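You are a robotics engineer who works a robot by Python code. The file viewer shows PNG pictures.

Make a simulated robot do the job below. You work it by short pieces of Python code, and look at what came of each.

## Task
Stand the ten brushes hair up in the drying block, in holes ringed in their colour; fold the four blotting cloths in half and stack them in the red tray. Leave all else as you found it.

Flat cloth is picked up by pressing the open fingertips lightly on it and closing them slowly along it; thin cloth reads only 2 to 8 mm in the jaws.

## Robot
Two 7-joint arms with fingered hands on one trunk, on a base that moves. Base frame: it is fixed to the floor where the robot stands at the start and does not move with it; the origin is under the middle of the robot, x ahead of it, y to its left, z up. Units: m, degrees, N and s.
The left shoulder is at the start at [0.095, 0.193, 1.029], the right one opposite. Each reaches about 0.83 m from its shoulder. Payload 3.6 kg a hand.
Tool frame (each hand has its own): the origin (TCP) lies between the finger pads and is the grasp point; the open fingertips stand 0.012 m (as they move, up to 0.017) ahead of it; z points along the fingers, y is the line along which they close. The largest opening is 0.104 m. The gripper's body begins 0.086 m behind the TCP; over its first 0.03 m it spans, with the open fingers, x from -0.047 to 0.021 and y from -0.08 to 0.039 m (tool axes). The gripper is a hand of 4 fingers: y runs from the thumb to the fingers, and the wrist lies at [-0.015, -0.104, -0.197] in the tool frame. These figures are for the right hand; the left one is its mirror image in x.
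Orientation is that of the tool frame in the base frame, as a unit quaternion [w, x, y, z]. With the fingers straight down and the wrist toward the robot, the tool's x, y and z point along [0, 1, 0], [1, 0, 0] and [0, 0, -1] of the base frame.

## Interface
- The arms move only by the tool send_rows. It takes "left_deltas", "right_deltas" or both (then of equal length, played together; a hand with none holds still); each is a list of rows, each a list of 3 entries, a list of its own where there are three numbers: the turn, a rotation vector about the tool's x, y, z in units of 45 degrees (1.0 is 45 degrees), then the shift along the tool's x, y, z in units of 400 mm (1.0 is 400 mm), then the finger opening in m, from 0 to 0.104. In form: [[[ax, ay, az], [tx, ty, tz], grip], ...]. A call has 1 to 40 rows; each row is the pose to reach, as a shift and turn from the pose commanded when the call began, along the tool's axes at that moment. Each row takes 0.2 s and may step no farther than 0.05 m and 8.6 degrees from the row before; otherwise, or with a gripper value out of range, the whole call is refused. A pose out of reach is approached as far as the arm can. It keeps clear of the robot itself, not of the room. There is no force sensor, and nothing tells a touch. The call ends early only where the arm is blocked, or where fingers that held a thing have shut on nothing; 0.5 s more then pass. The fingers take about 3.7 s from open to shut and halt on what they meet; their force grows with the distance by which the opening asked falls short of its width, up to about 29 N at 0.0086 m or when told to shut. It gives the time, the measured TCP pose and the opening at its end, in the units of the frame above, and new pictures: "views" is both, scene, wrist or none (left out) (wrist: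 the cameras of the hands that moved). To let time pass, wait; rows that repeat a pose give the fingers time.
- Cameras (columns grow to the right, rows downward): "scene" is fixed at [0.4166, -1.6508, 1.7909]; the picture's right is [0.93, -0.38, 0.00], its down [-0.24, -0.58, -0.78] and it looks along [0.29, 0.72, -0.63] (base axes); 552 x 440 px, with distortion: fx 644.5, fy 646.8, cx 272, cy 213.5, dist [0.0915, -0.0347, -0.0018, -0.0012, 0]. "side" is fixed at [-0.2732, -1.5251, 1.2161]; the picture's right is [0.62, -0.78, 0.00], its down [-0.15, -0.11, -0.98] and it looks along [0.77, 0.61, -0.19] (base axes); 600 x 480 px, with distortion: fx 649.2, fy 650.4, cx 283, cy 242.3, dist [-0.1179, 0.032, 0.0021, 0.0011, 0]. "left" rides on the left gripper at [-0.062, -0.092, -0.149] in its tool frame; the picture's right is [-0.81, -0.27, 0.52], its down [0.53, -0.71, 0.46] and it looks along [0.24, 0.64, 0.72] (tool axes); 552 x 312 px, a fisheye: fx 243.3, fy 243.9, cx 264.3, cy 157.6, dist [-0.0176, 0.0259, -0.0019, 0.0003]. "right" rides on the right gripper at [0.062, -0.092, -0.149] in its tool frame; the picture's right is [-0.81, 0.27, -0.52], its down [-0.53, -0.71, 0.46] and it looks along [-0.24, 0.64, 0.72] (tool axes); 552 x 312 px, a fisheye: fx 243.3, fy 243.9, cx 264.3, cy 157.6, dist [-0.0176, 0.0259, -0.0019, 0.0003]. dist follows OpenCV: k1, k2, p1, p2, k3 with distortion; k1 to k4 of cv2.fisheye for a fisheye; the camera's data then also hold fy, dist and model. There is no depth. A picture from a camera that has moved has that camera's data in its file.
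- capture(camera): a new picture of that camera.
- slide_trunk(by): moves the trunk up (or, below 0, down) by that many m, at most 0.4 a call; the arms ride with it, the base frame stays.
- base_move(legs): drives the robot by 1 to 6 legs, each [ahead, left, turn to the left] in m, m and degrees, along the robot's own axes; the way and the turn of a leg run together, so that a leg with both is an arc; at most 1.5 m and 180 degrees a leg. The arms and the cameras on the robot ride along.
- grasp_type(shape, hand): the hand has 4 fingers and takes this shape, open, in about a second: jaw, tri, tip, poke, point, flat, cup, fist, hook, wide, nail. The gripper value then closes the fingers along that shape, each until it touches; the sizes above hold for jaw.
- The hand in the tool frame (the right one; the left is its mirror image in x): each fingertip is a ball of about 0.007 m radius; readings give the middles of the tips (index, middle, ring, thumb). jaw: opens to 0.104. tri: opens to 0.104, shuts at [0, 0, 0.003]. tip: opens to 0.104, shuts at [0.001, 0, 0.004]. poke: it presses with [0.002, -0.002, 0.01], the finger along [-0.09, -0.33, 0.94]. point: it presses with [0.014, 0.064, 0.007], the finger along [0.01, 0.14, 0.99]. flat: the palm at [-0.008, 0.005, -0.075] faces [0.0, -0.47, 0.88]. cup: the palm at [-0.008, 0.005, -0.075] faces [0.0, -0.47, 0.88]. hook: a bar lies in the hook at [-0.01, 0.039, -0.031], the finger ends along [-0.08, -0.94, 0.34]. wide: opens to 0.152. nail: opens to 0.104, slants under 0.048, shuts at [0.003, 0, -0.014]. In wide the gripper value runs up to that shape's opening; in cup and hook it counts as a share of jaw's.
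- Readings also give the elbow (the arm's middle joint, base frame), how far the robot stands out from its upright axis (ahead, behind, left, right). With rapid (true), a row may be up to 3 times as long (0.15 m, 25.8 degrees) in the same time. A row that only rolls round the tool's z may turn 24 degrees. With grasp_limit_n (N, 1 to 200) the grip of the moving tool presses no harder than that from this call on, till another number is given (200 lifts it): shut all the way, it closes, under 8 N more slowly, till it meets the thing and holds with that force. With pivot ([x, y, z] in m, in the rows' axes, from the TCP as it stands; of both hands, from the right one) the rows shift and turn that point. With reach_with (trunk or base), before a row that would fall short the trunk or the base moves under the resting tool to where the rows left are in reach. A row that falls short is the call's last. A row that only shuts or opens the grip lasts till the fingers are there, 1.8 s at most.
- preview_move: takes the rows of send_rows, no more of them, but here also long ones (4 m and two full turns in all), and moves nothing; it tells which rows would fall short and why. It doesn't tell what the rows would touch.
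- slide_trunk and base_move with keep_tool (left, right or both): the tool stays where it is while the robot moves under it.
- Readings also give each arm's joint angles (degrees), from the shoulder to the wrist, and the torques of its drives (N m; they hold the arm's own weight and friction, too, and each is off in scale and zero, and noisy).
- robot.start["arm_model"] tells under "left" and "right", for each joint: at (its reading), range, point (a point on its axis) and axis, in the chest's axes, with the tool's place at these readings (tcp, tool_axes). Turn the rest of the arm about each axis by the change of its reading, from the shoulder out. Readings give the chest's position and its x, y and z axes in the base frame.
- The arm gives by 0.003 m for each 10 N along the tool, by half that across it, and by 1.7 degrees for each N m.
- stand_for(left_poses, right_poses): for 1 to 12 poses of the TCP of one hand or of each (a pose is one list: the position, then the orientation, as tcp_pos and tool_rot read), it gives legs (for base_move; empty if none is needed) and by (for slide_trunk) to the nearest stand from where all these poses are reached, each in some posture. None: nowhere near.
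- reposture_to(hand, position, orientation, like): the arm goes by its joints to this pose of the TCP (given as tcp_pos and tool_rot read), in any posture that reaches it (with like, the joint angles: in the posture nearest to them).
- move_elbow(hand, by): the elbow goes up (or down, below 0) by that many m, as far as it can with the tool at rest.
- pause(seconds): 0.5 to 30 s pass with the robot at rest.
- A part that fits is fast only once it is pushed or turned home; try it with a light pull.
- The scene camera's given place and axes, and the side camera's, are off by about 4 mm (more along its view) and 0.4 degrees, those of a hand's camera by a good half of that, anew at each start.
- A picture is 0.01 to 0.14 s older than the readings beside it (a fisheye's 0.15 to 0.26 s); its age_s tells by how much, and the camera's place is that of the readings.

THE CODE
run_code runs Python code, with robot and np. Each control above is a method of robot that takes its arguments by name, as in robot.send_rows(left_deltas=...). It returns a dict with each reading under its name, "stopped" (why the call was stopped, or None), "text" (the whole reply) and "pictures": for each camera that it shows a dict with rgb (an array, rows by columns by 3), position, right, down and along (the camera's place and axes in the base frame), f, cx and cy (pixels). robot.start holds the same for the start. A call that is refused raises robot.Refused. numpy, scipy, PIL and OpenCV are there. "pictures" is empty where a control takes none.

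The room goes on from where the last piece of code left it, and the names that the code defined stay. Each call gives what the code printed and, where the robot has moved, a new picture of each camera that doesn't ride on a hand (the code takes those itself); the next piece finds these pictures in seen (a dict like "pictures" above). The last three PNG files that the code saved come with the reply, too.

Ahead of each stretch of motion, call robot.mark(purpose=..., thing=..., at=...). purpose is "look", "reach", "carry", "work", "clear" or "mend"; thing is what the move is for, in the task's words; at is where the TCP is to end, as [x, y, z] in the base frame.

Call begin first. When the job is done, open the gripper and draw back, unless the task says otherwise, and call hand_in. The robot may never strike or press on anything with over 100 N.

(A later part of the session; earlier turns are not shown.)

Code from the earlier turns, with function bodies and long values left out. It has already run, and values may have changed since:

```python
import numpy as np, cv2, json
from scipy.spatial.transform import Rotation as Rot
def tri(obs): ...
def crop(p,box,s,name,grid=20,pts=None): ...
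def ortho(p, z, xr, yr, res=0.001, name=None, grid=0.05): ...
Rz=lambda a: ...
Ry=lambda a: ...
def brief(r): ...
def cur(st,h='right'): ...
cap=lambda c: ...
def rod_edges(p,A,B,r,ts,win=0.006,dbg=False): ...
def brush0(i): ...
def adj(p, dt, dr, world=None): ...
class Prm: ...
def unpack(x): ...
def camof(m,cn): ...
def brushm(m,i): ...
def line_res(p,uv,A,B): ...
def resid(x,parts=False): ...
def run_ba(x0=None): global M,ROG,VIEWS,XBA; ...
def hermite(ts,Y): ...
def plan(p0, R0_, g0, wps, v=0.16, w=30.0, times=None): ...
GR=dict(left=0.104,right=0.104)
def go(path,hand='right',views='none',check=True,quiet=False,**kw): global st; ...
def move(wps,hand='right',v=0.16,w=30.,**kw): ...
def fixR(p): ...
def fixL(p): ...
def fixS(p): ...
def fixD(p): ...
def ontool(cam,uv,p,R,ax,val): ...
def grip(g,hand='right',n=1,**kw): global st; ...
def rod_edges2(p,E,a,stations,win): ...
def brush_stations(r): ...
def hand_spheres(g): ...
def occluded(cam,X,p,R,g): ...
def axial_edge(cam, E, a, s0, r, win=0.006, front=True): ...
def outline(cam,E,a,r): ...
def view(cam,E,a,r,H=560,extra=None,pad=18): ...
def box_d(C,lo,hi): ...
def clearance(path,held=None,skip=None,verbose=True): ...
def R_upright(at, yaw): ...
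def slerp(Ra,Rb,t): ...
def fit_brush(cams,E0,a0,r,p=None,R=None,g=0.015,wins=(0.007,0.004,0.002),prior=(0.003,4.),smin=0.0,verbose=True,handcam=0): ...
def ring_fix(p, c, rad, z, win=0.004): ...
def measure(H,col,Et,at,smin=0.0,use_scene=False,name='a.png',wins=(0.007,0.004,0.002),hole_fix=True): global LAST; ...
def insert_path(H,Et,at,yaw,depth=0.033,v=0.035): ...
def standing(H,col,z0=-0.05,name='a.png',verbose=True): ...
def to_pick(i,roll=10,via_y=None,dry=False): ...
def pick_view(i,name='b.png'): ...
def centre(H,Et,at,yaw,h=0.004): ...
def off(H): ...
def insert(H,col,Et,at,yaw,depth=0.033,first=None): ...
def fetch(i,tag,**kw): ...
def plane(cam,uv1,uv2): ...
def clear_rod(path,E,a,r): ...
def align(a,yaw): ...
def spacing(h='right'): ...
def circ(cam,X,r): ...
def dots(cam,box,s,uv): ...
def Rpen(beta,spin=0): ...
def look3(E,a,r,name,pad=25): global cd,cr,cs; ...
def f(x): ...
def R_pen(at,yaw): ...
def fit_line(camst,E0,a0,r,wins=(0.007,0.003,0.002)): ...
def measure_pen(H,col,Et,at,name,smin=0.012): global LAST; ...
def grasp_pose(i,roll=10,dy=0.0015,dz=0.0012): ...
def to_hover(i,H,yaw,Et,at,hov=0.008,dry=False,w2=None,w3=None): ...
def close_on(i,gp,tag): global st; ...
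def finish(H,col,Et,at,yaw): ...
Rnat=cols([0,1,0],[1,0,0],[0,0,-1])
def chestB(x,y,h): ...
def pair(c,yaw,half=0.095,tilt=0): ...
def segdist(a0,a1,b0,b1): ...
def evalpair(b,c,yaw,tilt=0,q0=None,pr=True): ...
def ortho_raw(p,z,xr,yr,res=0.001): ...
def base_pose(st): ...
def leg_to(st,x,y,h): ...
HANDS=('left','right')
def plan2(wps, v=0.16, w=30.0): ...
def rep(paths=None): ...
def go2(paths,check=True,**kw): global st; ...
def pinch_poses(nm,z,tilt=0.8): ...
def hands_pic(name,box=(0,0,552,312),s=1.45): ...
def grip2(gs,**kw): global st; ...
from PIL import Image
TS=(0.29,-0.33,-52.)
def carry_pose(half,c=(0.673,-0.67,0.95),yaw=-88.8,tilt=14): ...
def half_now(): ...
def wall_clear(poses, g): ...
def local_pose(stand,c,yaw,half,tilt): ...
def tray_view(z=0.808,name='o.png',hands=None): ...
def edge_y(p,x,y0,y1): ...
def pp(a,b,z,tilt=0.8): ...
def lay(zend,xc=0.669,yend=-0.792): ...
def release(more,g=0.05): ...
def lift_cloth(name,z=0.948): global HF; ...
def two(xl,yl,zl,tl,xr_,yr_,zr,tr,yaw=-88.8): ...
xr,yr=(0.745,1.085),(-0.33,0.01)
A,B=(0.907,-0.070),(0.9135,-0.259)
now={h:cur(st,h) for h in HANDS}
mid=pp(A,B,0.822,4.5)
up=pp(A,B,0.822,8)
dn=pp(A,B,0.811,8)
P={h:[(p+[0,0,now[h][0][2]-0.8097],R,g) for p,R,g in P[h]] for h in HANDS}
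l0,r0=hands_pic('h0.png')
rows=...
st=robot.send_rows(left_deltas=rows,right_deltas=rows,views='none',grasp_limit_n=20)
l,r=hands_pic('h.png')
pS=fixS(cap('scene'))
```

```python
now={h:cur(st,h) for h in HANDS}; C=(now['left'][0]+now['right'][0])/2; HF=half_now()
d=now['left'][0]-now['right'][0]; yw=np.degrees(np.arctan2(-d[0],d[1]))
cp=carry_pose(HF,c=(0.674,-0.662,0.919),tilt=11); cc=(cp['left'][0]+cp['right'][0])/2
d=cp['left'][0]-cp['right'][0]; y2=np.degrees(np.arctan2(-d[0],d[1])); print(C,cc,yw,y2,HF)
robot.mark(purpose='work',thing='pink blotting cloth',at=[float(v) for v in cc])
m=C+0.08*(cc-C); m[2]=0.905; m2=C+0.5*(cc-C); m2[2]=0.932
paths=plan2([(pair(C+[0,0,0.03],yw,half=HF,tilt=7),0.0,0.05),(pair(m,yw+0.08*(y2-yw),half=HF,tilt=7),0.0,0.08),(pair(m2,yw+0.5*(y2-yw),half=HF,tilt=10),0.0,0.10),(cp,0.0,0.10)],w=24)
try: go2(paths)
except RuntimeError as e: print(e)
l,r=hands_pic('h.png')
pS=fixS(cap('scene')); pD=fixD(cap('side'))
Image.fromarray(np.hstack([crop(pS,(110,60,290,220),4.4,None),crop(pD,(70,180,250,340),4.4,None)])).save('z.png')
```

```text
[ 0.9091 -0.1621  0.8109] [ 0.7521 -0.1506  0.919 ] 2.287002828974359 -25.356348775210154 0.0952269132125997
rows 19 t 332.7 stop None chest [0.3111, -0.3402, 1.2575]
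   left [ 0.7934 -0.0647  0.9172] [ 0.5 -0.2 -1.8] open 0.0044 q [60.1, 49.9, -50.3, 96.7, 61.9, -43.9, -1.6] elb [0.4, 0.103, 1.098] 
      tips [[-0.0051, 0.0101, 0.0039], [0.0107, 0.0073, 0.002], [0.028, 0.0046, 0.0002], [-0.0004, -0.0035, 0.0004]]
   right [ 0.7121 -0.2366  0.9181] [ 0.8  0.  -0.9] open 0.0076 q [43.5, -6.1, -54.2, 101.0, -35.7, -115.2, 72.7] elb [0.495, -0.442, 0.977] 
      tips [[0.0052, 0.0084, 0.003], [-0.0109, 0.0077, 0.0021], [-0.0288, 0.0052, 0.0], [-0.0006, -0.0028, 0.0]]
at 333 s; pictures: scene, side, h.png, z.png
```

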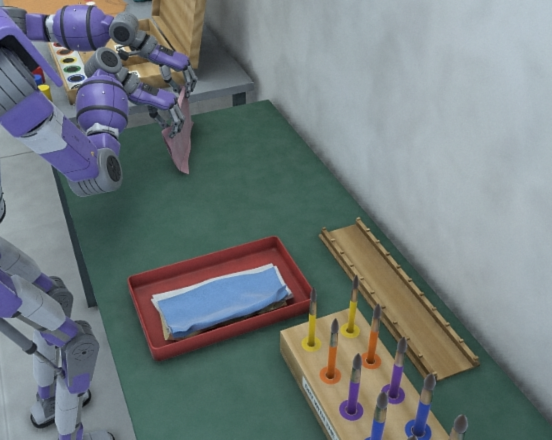

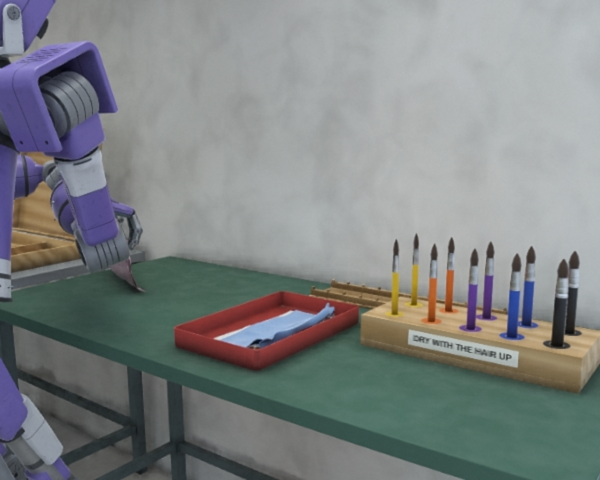

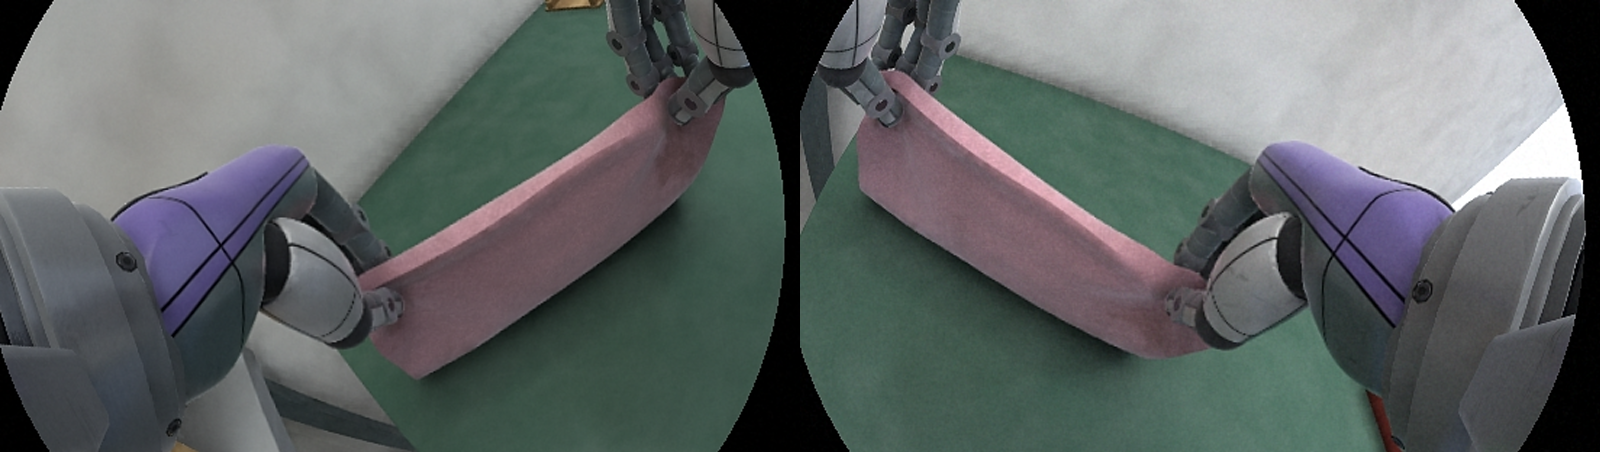

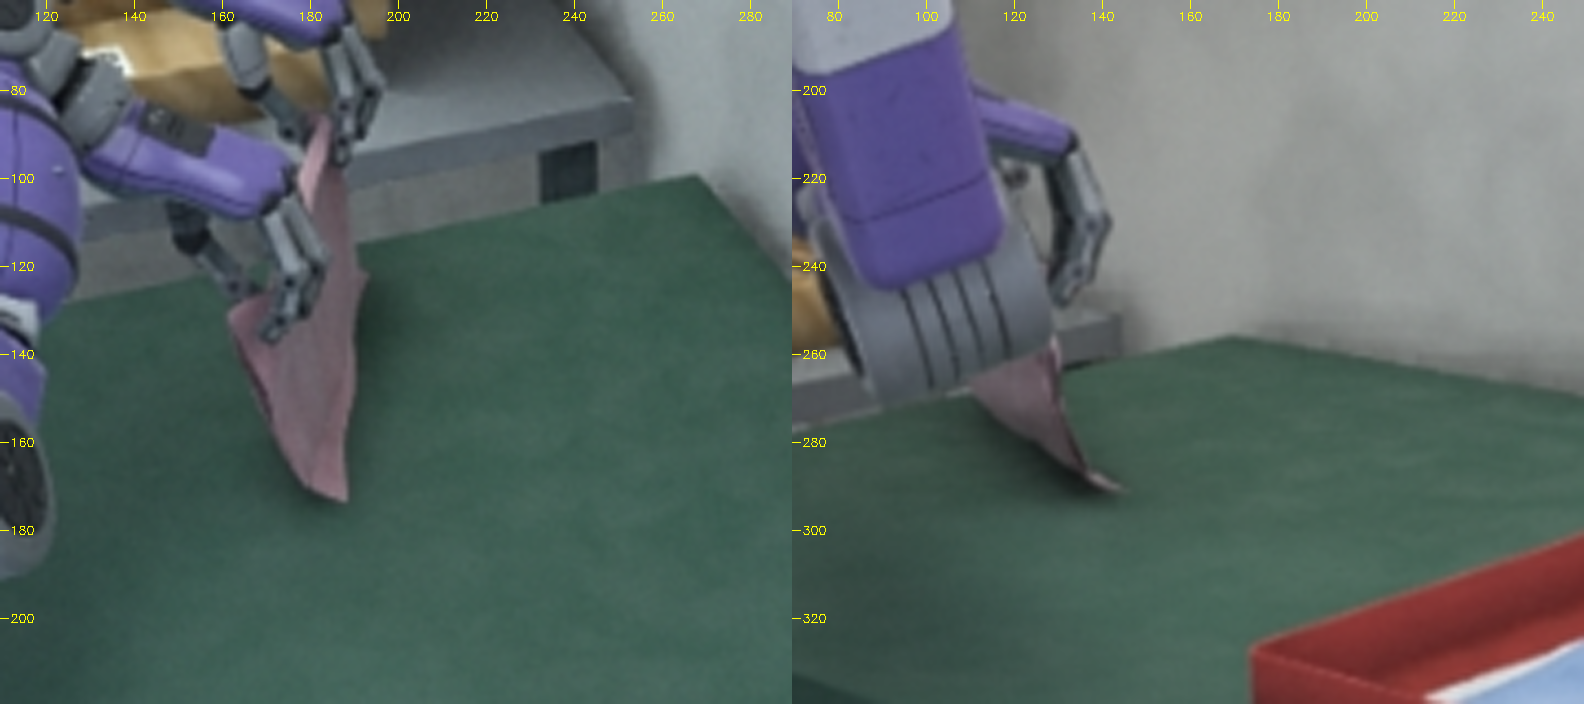

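```python
L_,R_=fixL(l),fixR(r)
pl_,pr_=cur(st,'left')[0],cur(st,'right')[0]
for nm,obs,t in [('right corner',[(pS,(188,173.5)),(pD,(145,291.5))],pr_),('right bend',[(pS,(179,170)),(pD,(137,288))],pr_),('left thumb',[(L_,(419/1.45,380/1.45)),(R_,(60/1.45,190/1.45))],pl_)]:
    X,e=tri(obs); print(nm,X,'in pair frame',np.round(Rz(25.4)@(X-t),3),e)
Image.fromarray(np.hstack([crop(pS,(150,100,220,185),9,None),crop(pD,(95,225,165,310),9,None)])).save('z.png')
```

```text
right corner [ 0.7375 -0.2771  0.801 ] in pair frame [ 0.04  -0.026 -0.117] [array([0., 0.]), array([-0.1, -0. ])]
right bend [ 0.7161 -0.2721  0.814 ] in pair frame [ 0.019 -0.03  -0.104] [array([0.1, 0.2]), array([-0.2, -0.2])]
left thumb [ 0.8061 -0.0327  0.8256] in pair frame [-0.002  0.034 -0.092] [array([-0.3, -0.7]), array([-0.5,  0.6])]
at 333 s; pictures: z.png
```

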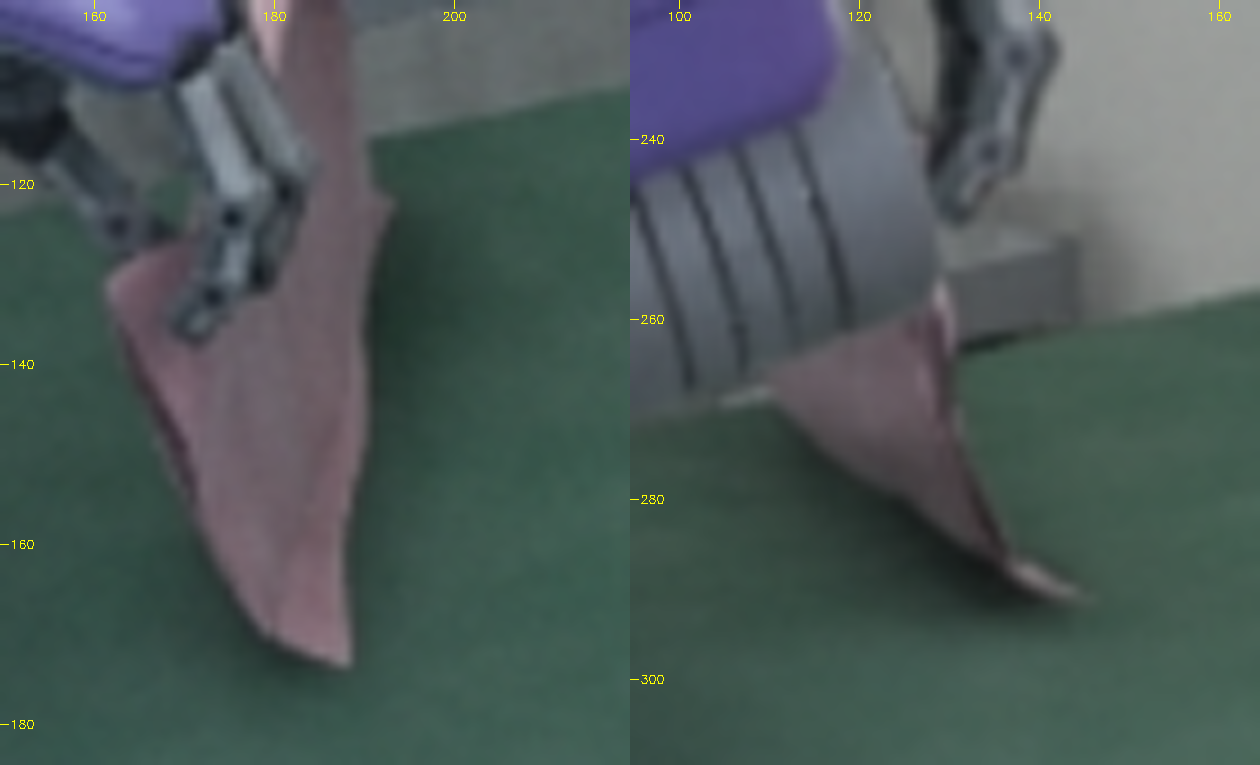

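```python
robot.mark(purpose='carry',thing='pink blotting cloth',at=[0.674,-0.66,0.92])
u=(pl_-pr_); u[2]=0; u/=np.linalg.norm(u)
ps=dict(left=(np.r_[pl_[:2]-0.001*u[:2],0.909],Rz(-25.4)@Ry(-5)@Rnat),right=(np.r_[pr_[:2]+0.002*u[:2],0.934],Rz(-25.4)@Ry(-14.5)@Rnat))
go2(plan2([(ps,0.0,0.06)]))
pS=fixS(cap('scene')); pD=fixD(cap('side'))
Image.fromarray(np.hstack([crop(pS,(150,100,220,185),9,None),crop(pD,(95,225,165,310),9,None)])).save('z0.png')
leg=leg_to(st,TS[0]+0.002,TS[1]+0.003,TS[2]); print(leg)
st=robot.base_move(legs=[leg]); brief(st)
l,r=hands_pic('h.png')
pS=fixS(cap('scene')); pD=fixD(cap('side'))
a=crop(pS,(120,180,320,370),4,None); b=crop(pD,(165,200,365,390),4,None)
Image.fromarray(np.hstack([a,b])).save('z.png')
```

```text
rows 3 t 334.0 stop None chest [0.3107, -0.3402, 1.258]
   left [ 0.7934 -0.0659  0.9095] [ 0.4 -0.3  0.5] open 0.0044 q [63.3, 47.3, -52.2, 94.0, 61.5, -50.1, -1.3] elb [0.417, 0.096, 1.099] 
      tips [[-0.0051, 0.0101, 0.0039], [0.0107, 0.0073, 0.002], [0.028, 0.0046, 0.0002], [-0.0004, -0.0035, 0.0004]]
   right [ 0.713  -0.2349  0.9338] [ 0.  -0.1 -0.2] open 0.0076 q [43.1, -7.5, -55.0, 101.5, -41.1, -115.1, 70.5] elb [0.49, -0.435, 0.978] 
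      tips [[0.0052, 0.0084, 0.003], [-0.0109, 0.0077, 0.0021], [-0.0288, 0.0052, 0.0], [-0.0006, -0.0028, 0.0]]
[0.0012544277719823795, 0.021380943527115434, -63.43803532137132]
{'stopped': None, 'clock': 337.9, 'robot x, y, heading': [0.293, -0.3296, -51.8], 'chest position': [0.3087, -0.3486, 1.258], 'stands out': [0.61, 0.26, 0.48, 0.26]}
left [0.7698, -0.6567, 0.909] [0.045, 0.999, 0.01, 0.001] 0.0042 [63.1, 47.4, -52.2, 94.1, 61.5, -50.0, -1.3] elb [0.746, -0.247, 1.099]
right [0.5829, -0.6606, 0.9338] [0.128, 0.992, 0.01, 0.002] 0.004 [43.1, -7.5, -55.0, 101.5, -41.1, -115.2, 70.6] elb [0.305, -0.552, 0.978]
at 338 s; pictures: scene, side, z0.png, h.png, z.png
```

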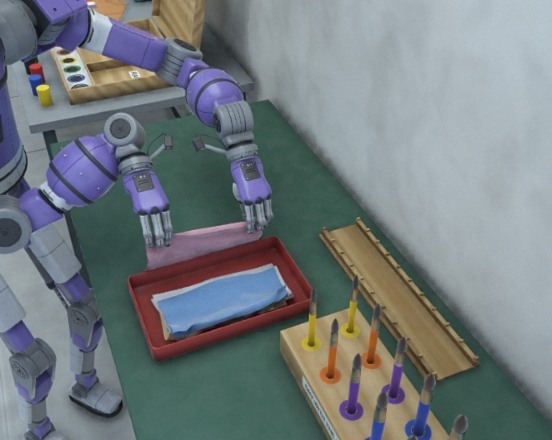

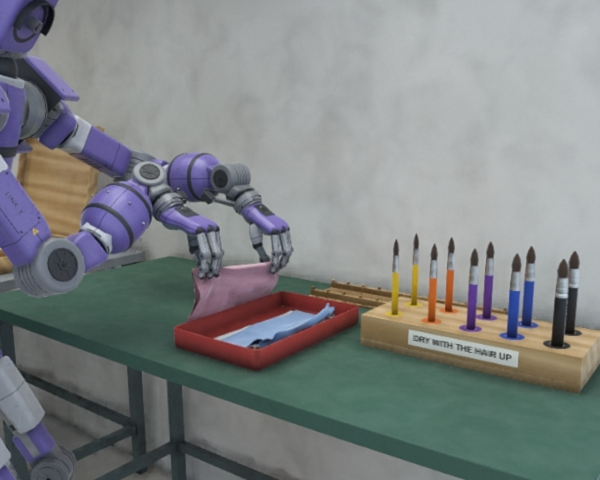

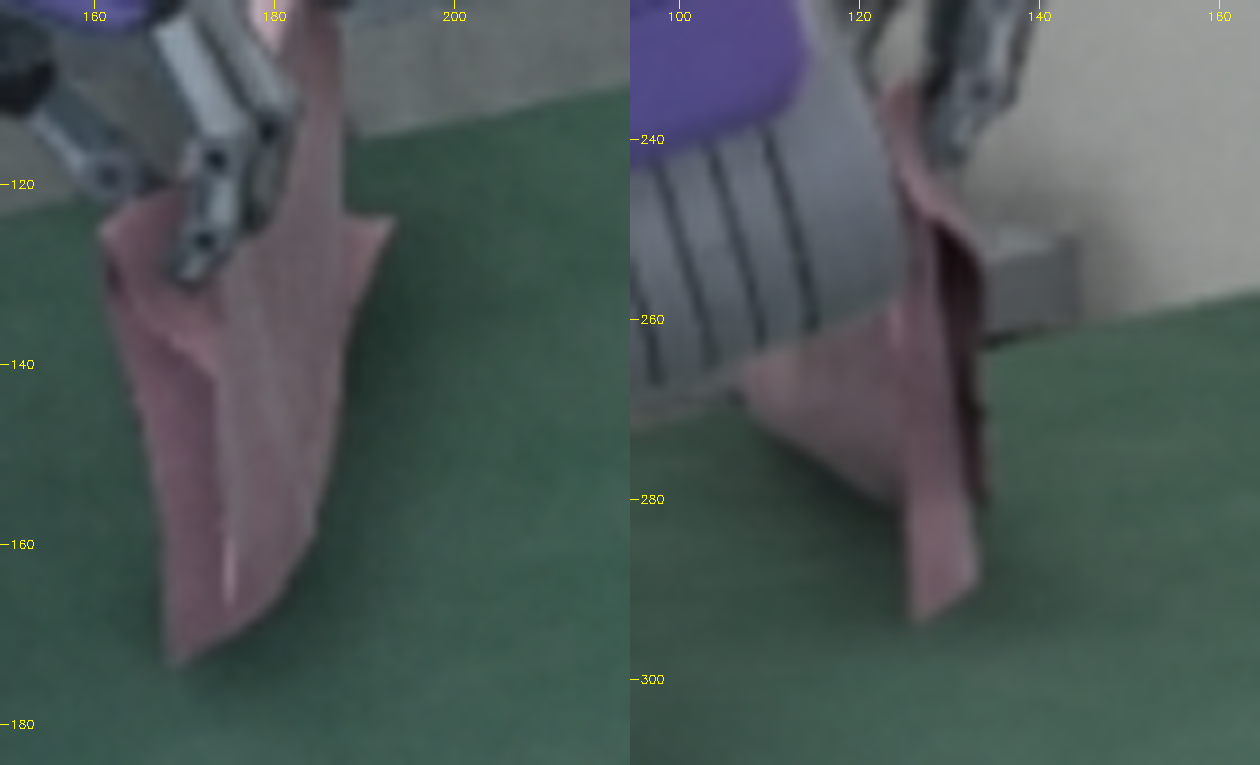

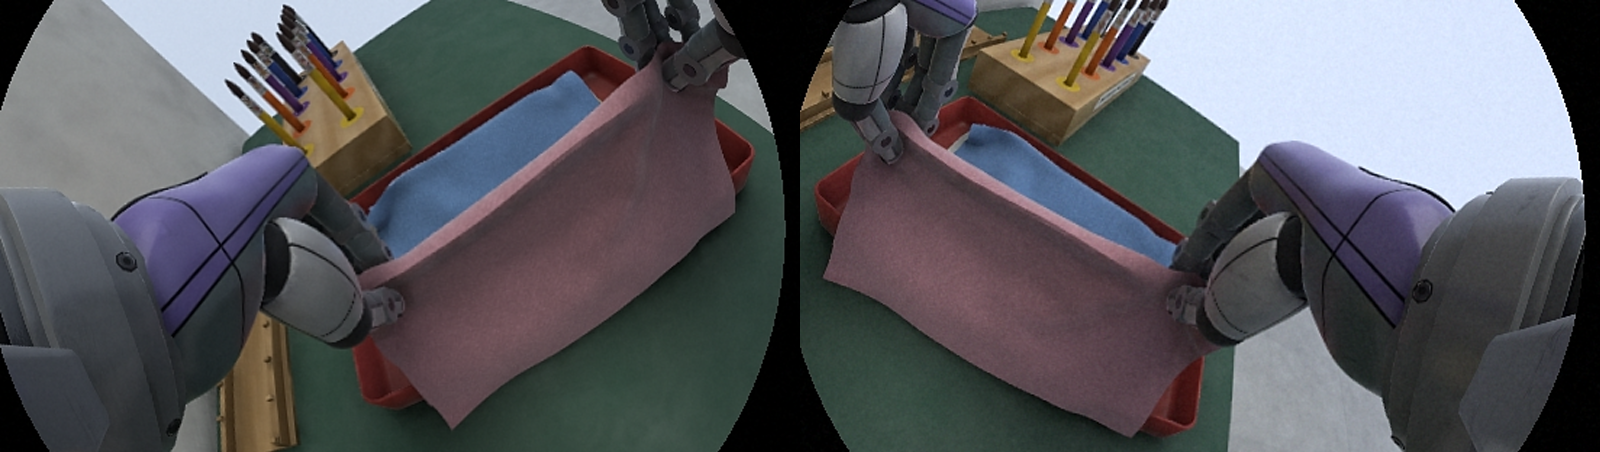

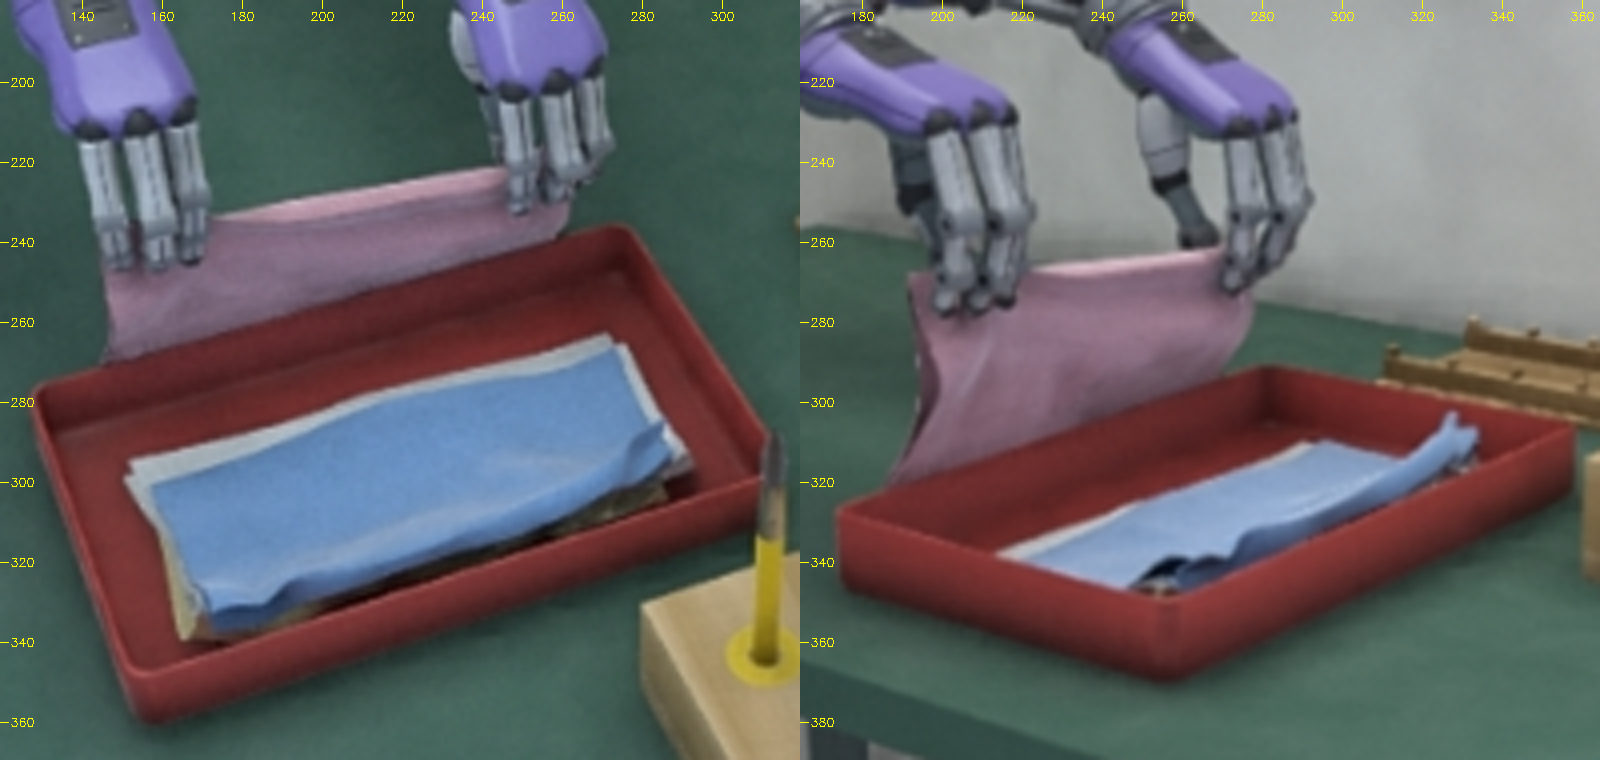

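```python
W=[(two(0.771,-0.686,0.893,2,0.585,-0.695,0.912,12),0.0,0.09),
   (two(0.772,-0.717,0.877,-2,0.586,-0.730,0.889,7),0.0,0.08),
   (two(0.773,-0.749,0.863,-7,0.586,-0.764,0.869,1),0.0,0.07),
   (two(0.773,-0.779,0.851,-12,0.586,-0.795,0.852,-6),0.0,0.055)]
print(wall_clear(W[-1][0],0.026))
robot.mark(purpose='carry',thing='pink blotting cloth',at=[0.68,-0.787,0.852])
go2(plan2(W))
l,r=hands_pic('h.png')
pS,pD=tray_view(0.82,hands=(l,r))
```

```text
{'left': {'R': 19, 'L': 112, 'F': 31, 'N': 248, 'fl': 31}, 'right': {'R': 14, 'L': 122, 'F': 238, 'N': 42, 'fl': 34}}
rows 13 t 341.0 stop None chest [0.3088, -0.3486, 1.2579]
   left [ 0.7736 -0.779   0.8514] [0.6 0.  0.4] open 0.0042 q [84.3, 7.1, -58.2, 27.4, 64.3, -56.5, -24.3] elb [0.662, -0.464, 1.133] 
      tips [[-0.0051, 0.0101, 0.0039], [0.0107, 0.0073, 0.002], [0.028, 0.0046, 0.0002], [-0.0004, -0.0035, 0.0004]]
   right [ 0.5864 -0.7952  0.8519] [ 0.4 -0.2 -0.1] open 0.003 q [54.6, 2.6, -38.8, 79.0, -6.4, -95.8, 70.3] elb [0.294, -0.636, 1.009] 
      tips [[0.0087, 0.0072, 0.0038], [-0.0111, 0.0081, 0.0027], [-0.0286, 0.0021, -0.0004], [-0.0018, -0.0017, 0.0003]]
at 341 s; pictures: scene, side, h.png, o.png, z.png
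```

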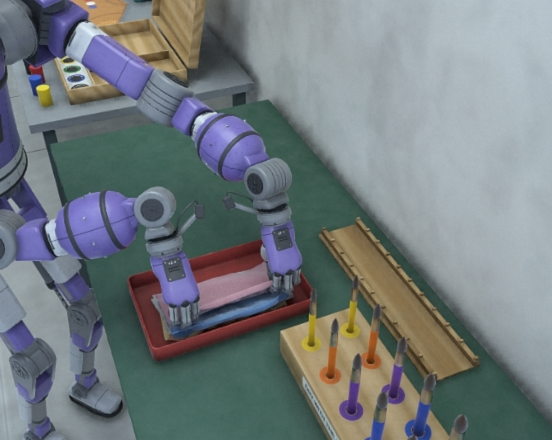

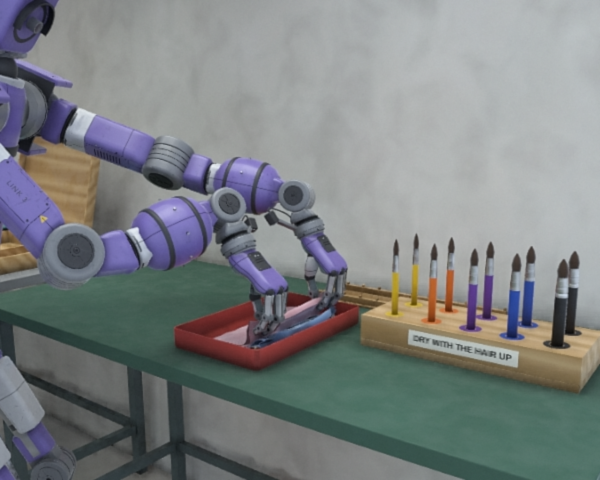

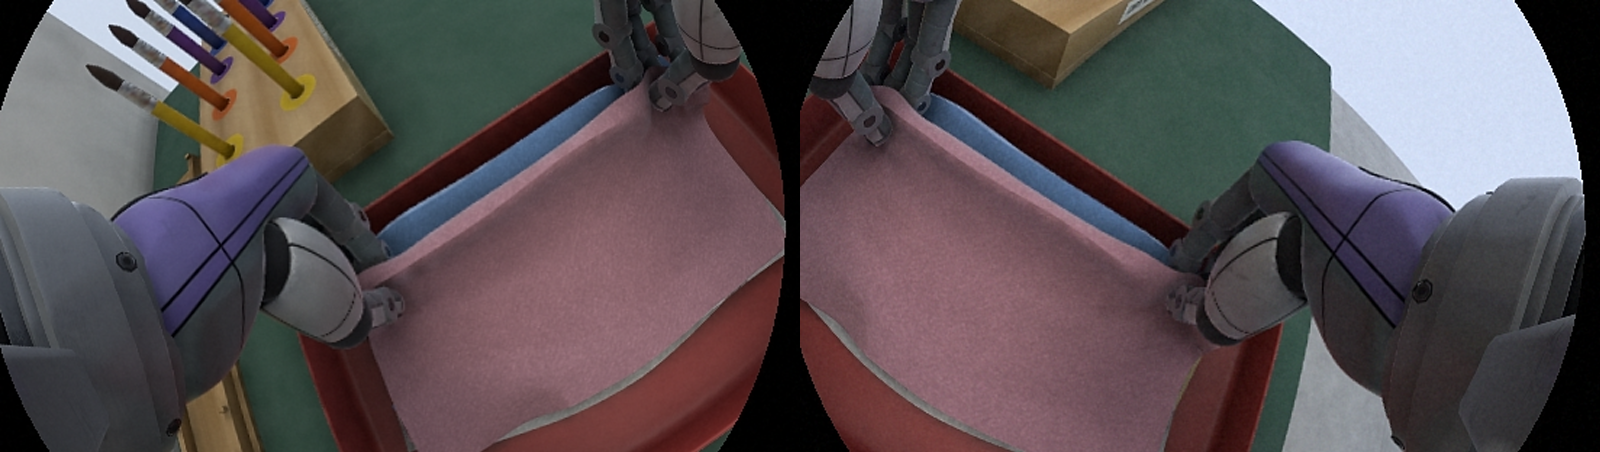

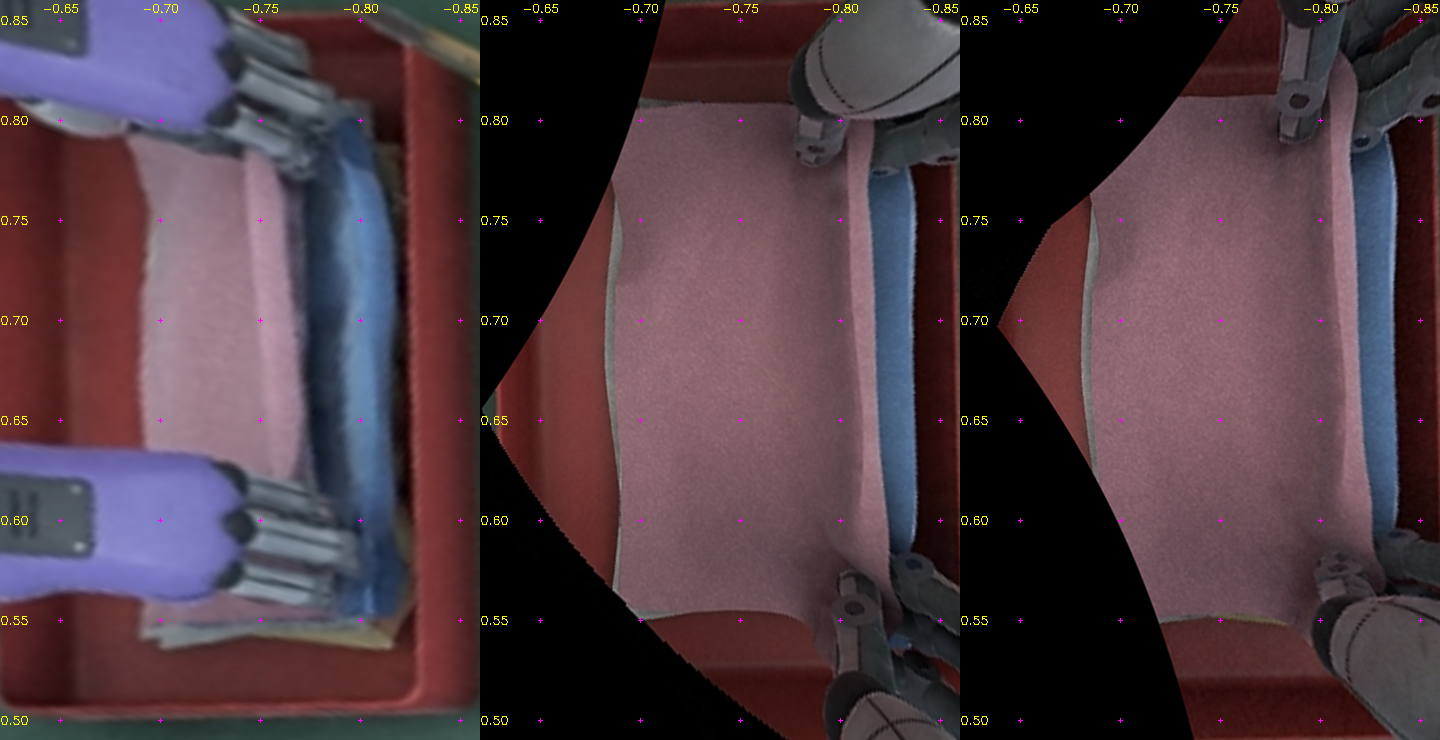

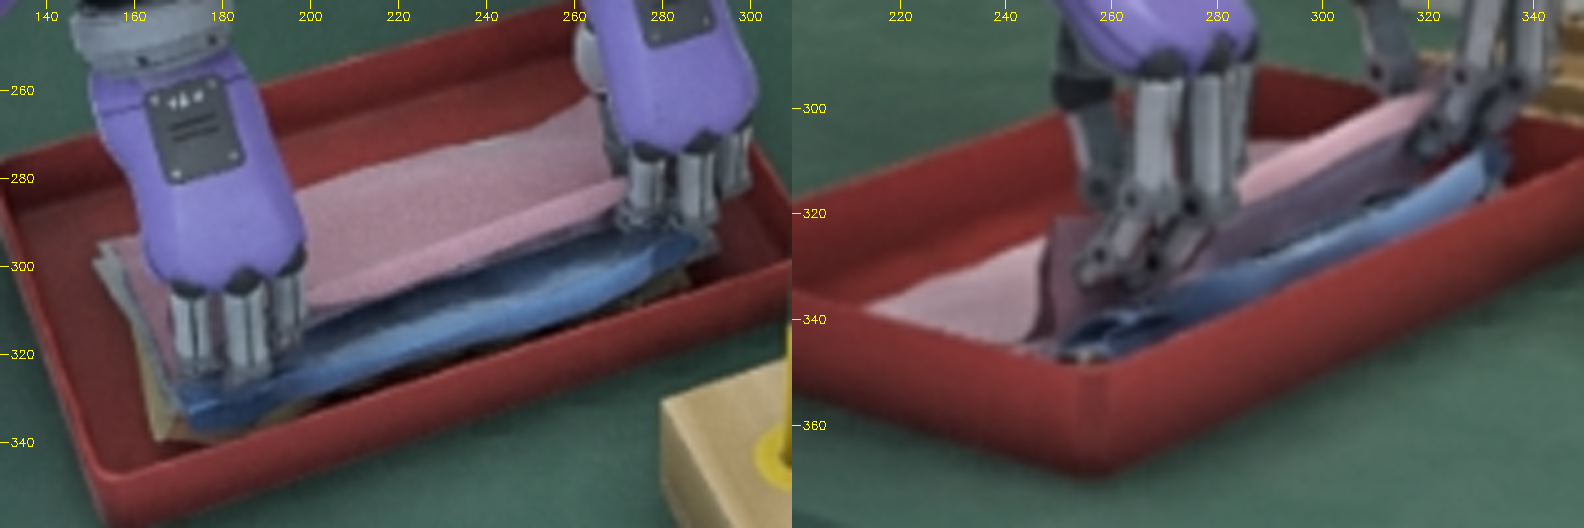

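```python
robot.mark(purpose='clear',thing='pink blotting cloth',at=[0.68,-0.79,0.86])
now={h:cur(st,h) for h in HANDS}
P={h:[(now[h][0],now[h][1],0.024),(now[h][0]+[0,-0.002,0.003],now[h][1],0.034),(now[h][0]+[0,-0.005,0.007],now[h][1],0.04),(now[h][0]+[0,-0.006,0.009],now[h][1],0.04)] for h in HANDS}
go2(P)
l,r=hands_pic('h.png')
pS,pD=tray_view(0.82,hands=(l,r))
```

```text
rows 4 t 342.9 stop None chest [0.3089, -0.3485, 1.2579]
   left [ 0.773  -0.7848  0.8595] [-0.6  0.2 -0.9] open 0.039 q [85.8, 5.6, -57.8, 24.9, 64.5, -56.8, -25.2] elb [0.657, -0.472, 1.14] 
      tips [[-0.006, 0.0266, 0.0034], [0.011, 0.0265, 0.0036], [0.028, 0.0276, 0.0], [-0.0006, -0.0285, 0.0035]]
   right [ 0.5863 -0.8009  0.8606] [-0.1  0.3 -0.3] open 0.04 q [55.4, 2.8, -38.2, 79.3, -6.0, -96.5, 69.4] elb [0.296, -0.64, 1.012] 
      tips [[0.0067, 0.027, 0.0038], [-0.011, 0.0269, 0.0039], [-0.0283, 0.0274, -0.0005], [0.0008, -0.0276, 0.0034]]
at 343 s; pictures: scene, side, h.png, o.png, z.png
```

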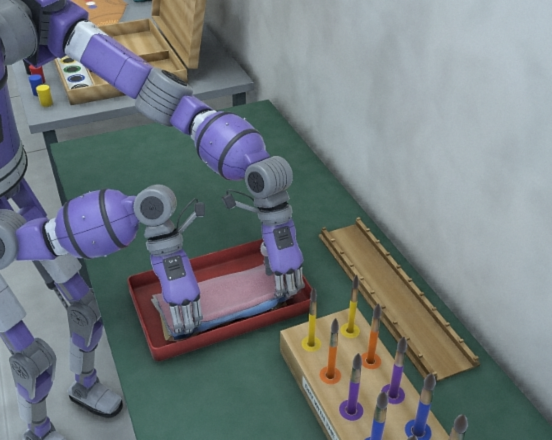

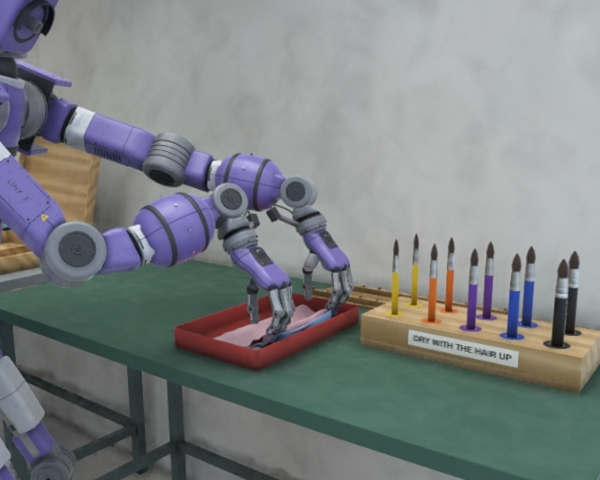

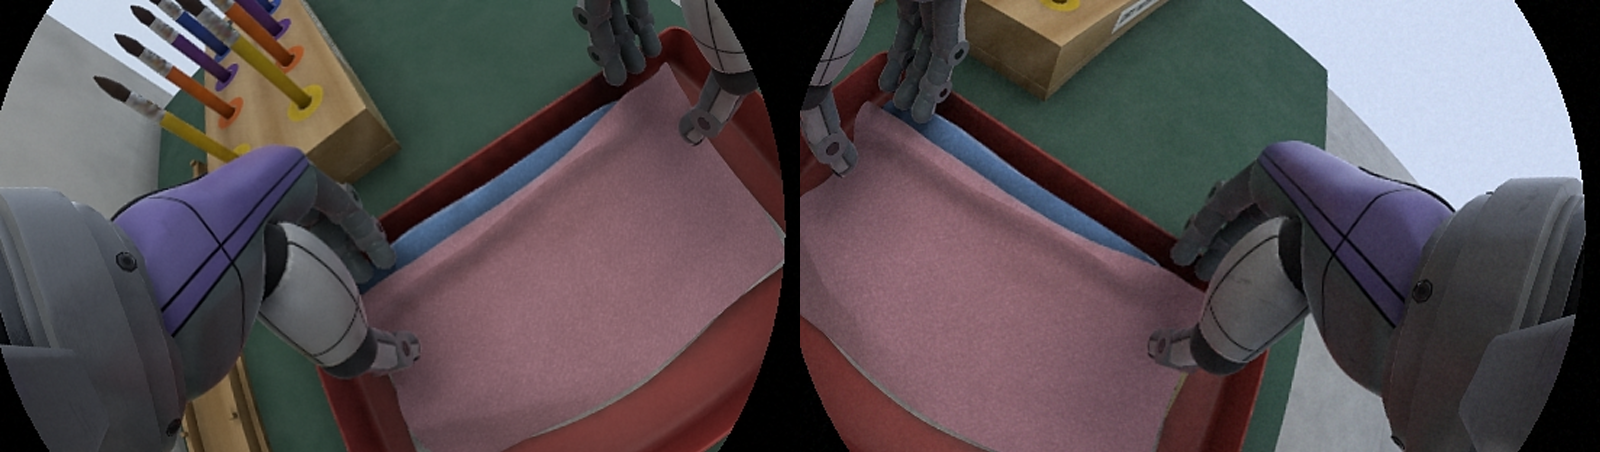

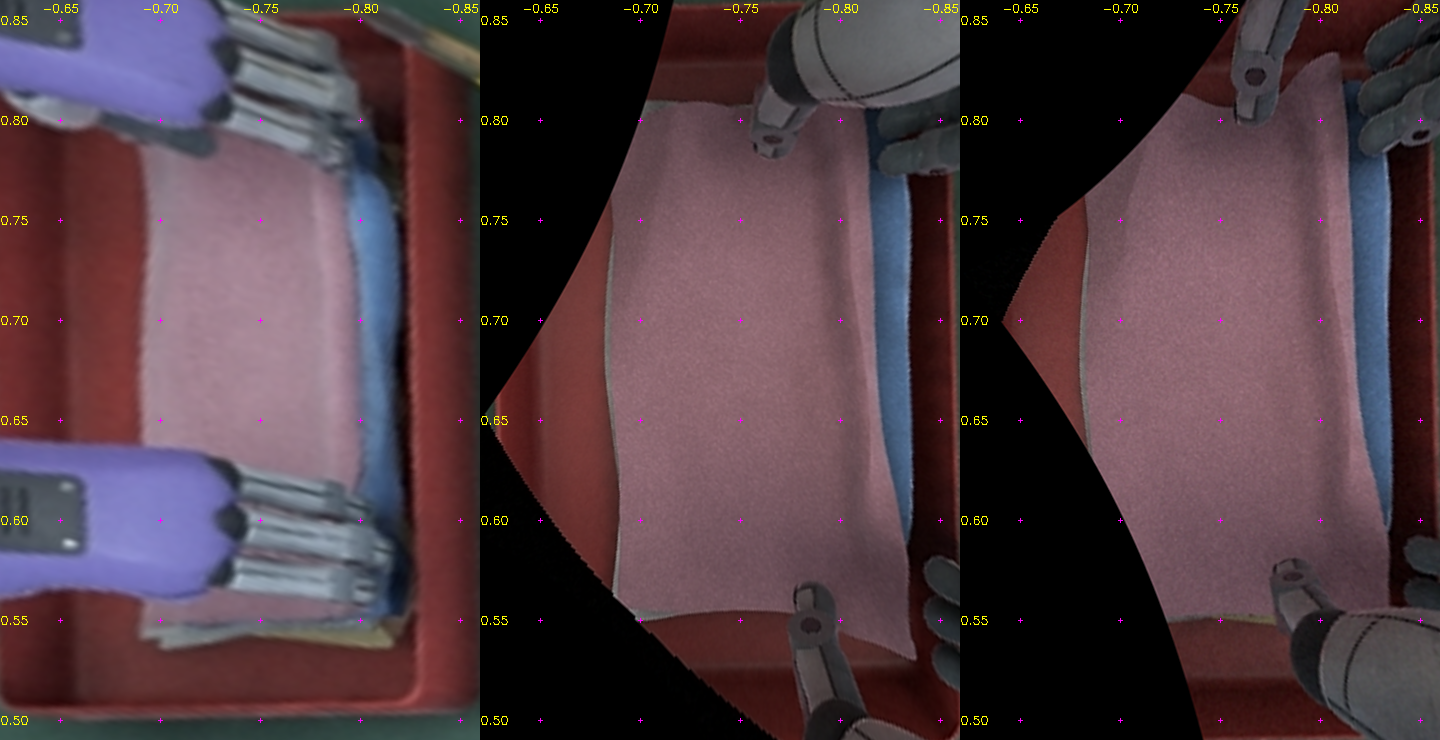

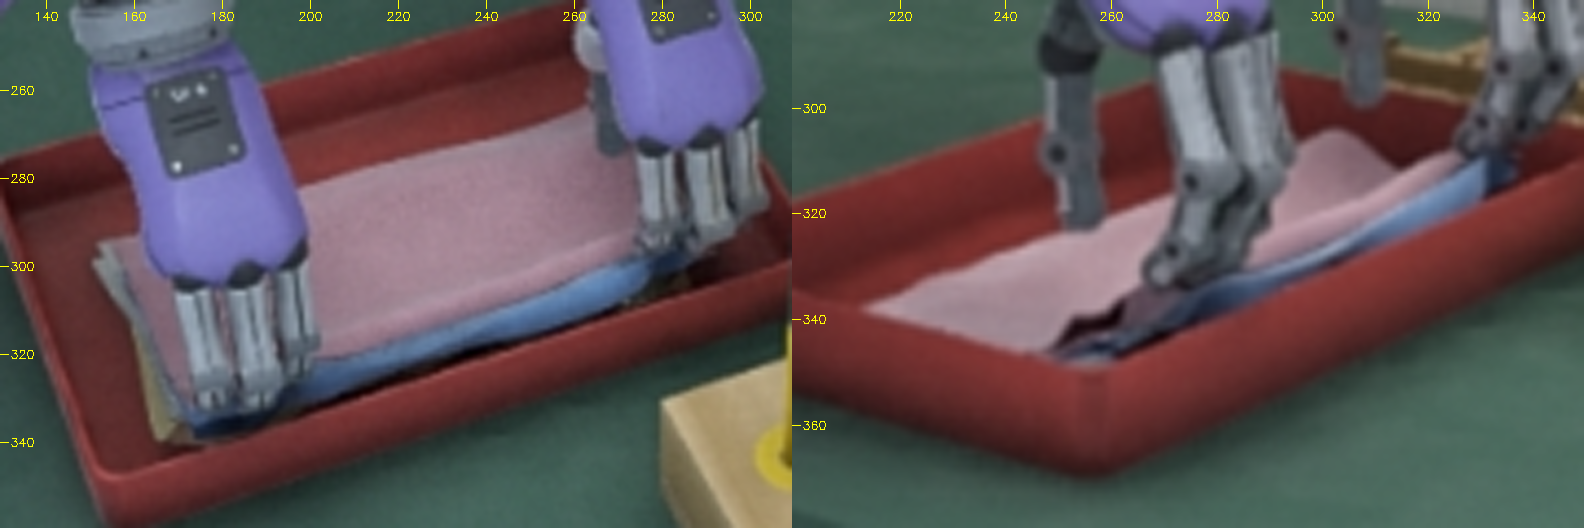

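```python
now={h:cur(st,h) for h in HANDS}
up={h:(now[h][0]+[0,0.008,0.036],now[h][1]@Rot.from_rotvec([0,0,0]).as_matrix()) for h in HANDS}
up=two(0.775,-0.775,0.897,-5,0.586,-0.792,0.897,1)
fin=dict(left=(np.array([0.86,-0.64,0.92]),Rz(-92)@Ry(-22)@Rnat),right=(np.array([0.60,-0.67,0.925]),Rz(-70)@Ry(-22)@Rnat))
robot.mark(purpose='clear',thing='pink blotting cloth',at=[0.73,-0.655,0.92])
paths=plan2([(up,0.07,0.08),(fin,0.10,0.14)],w=25)
print([min(min(v.values()) for v in wall_clear(dict(left=a[:2],right=b[:2]),min(b[2],0.04+0.006*i)).values()) for i,(a,b) in enumerate(zip(paths['left'],paths['right']))])
go2(paths)
l,r=hands_pic('h.png')
pS,pD=tray_view(0.815,hands=(l,r))
```

```text
[18, 31, 45, 55, 59, 62, 55, 53, 55, 56]
rows 10 t 345.4 stop None chest [0.3088, -0.3485, 1.2582]
   left [ 0.86   -0.6403  0.9216] [-0.  -0.3  1.6] open 0.0982 q [54.6, 49.2, -37.0, 78.1, 94.9, -39.3, -45.5] elb [0.738, -0.22, 1.088] 
      tips [[-0.0054, 0.0574, 0.0028], [0.0114, 0.0566, 0.004], [0.0278, 0.0579, 0.0001], [0.0, -0.0571, 0.002]]
   right [ 0.6    -0.6703  0.926 ] [ 0.  -0.3  1. ] open 0.0948 q [48.9, 5.4, -66.2, 107.4, -30.0, -104.1, 72.5] elb [0.268, -0.613, 0.985] 
      tips [[0.0062, 0.057, 0.003], [-0.0115, 0.0567, 0.0036], [-0.0282, 0.0586, 0.0015], [-0.0002, -0.0575, 0.0026]]
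at 345 s; pictures: scene, side, h.png, o.png, z.png
```

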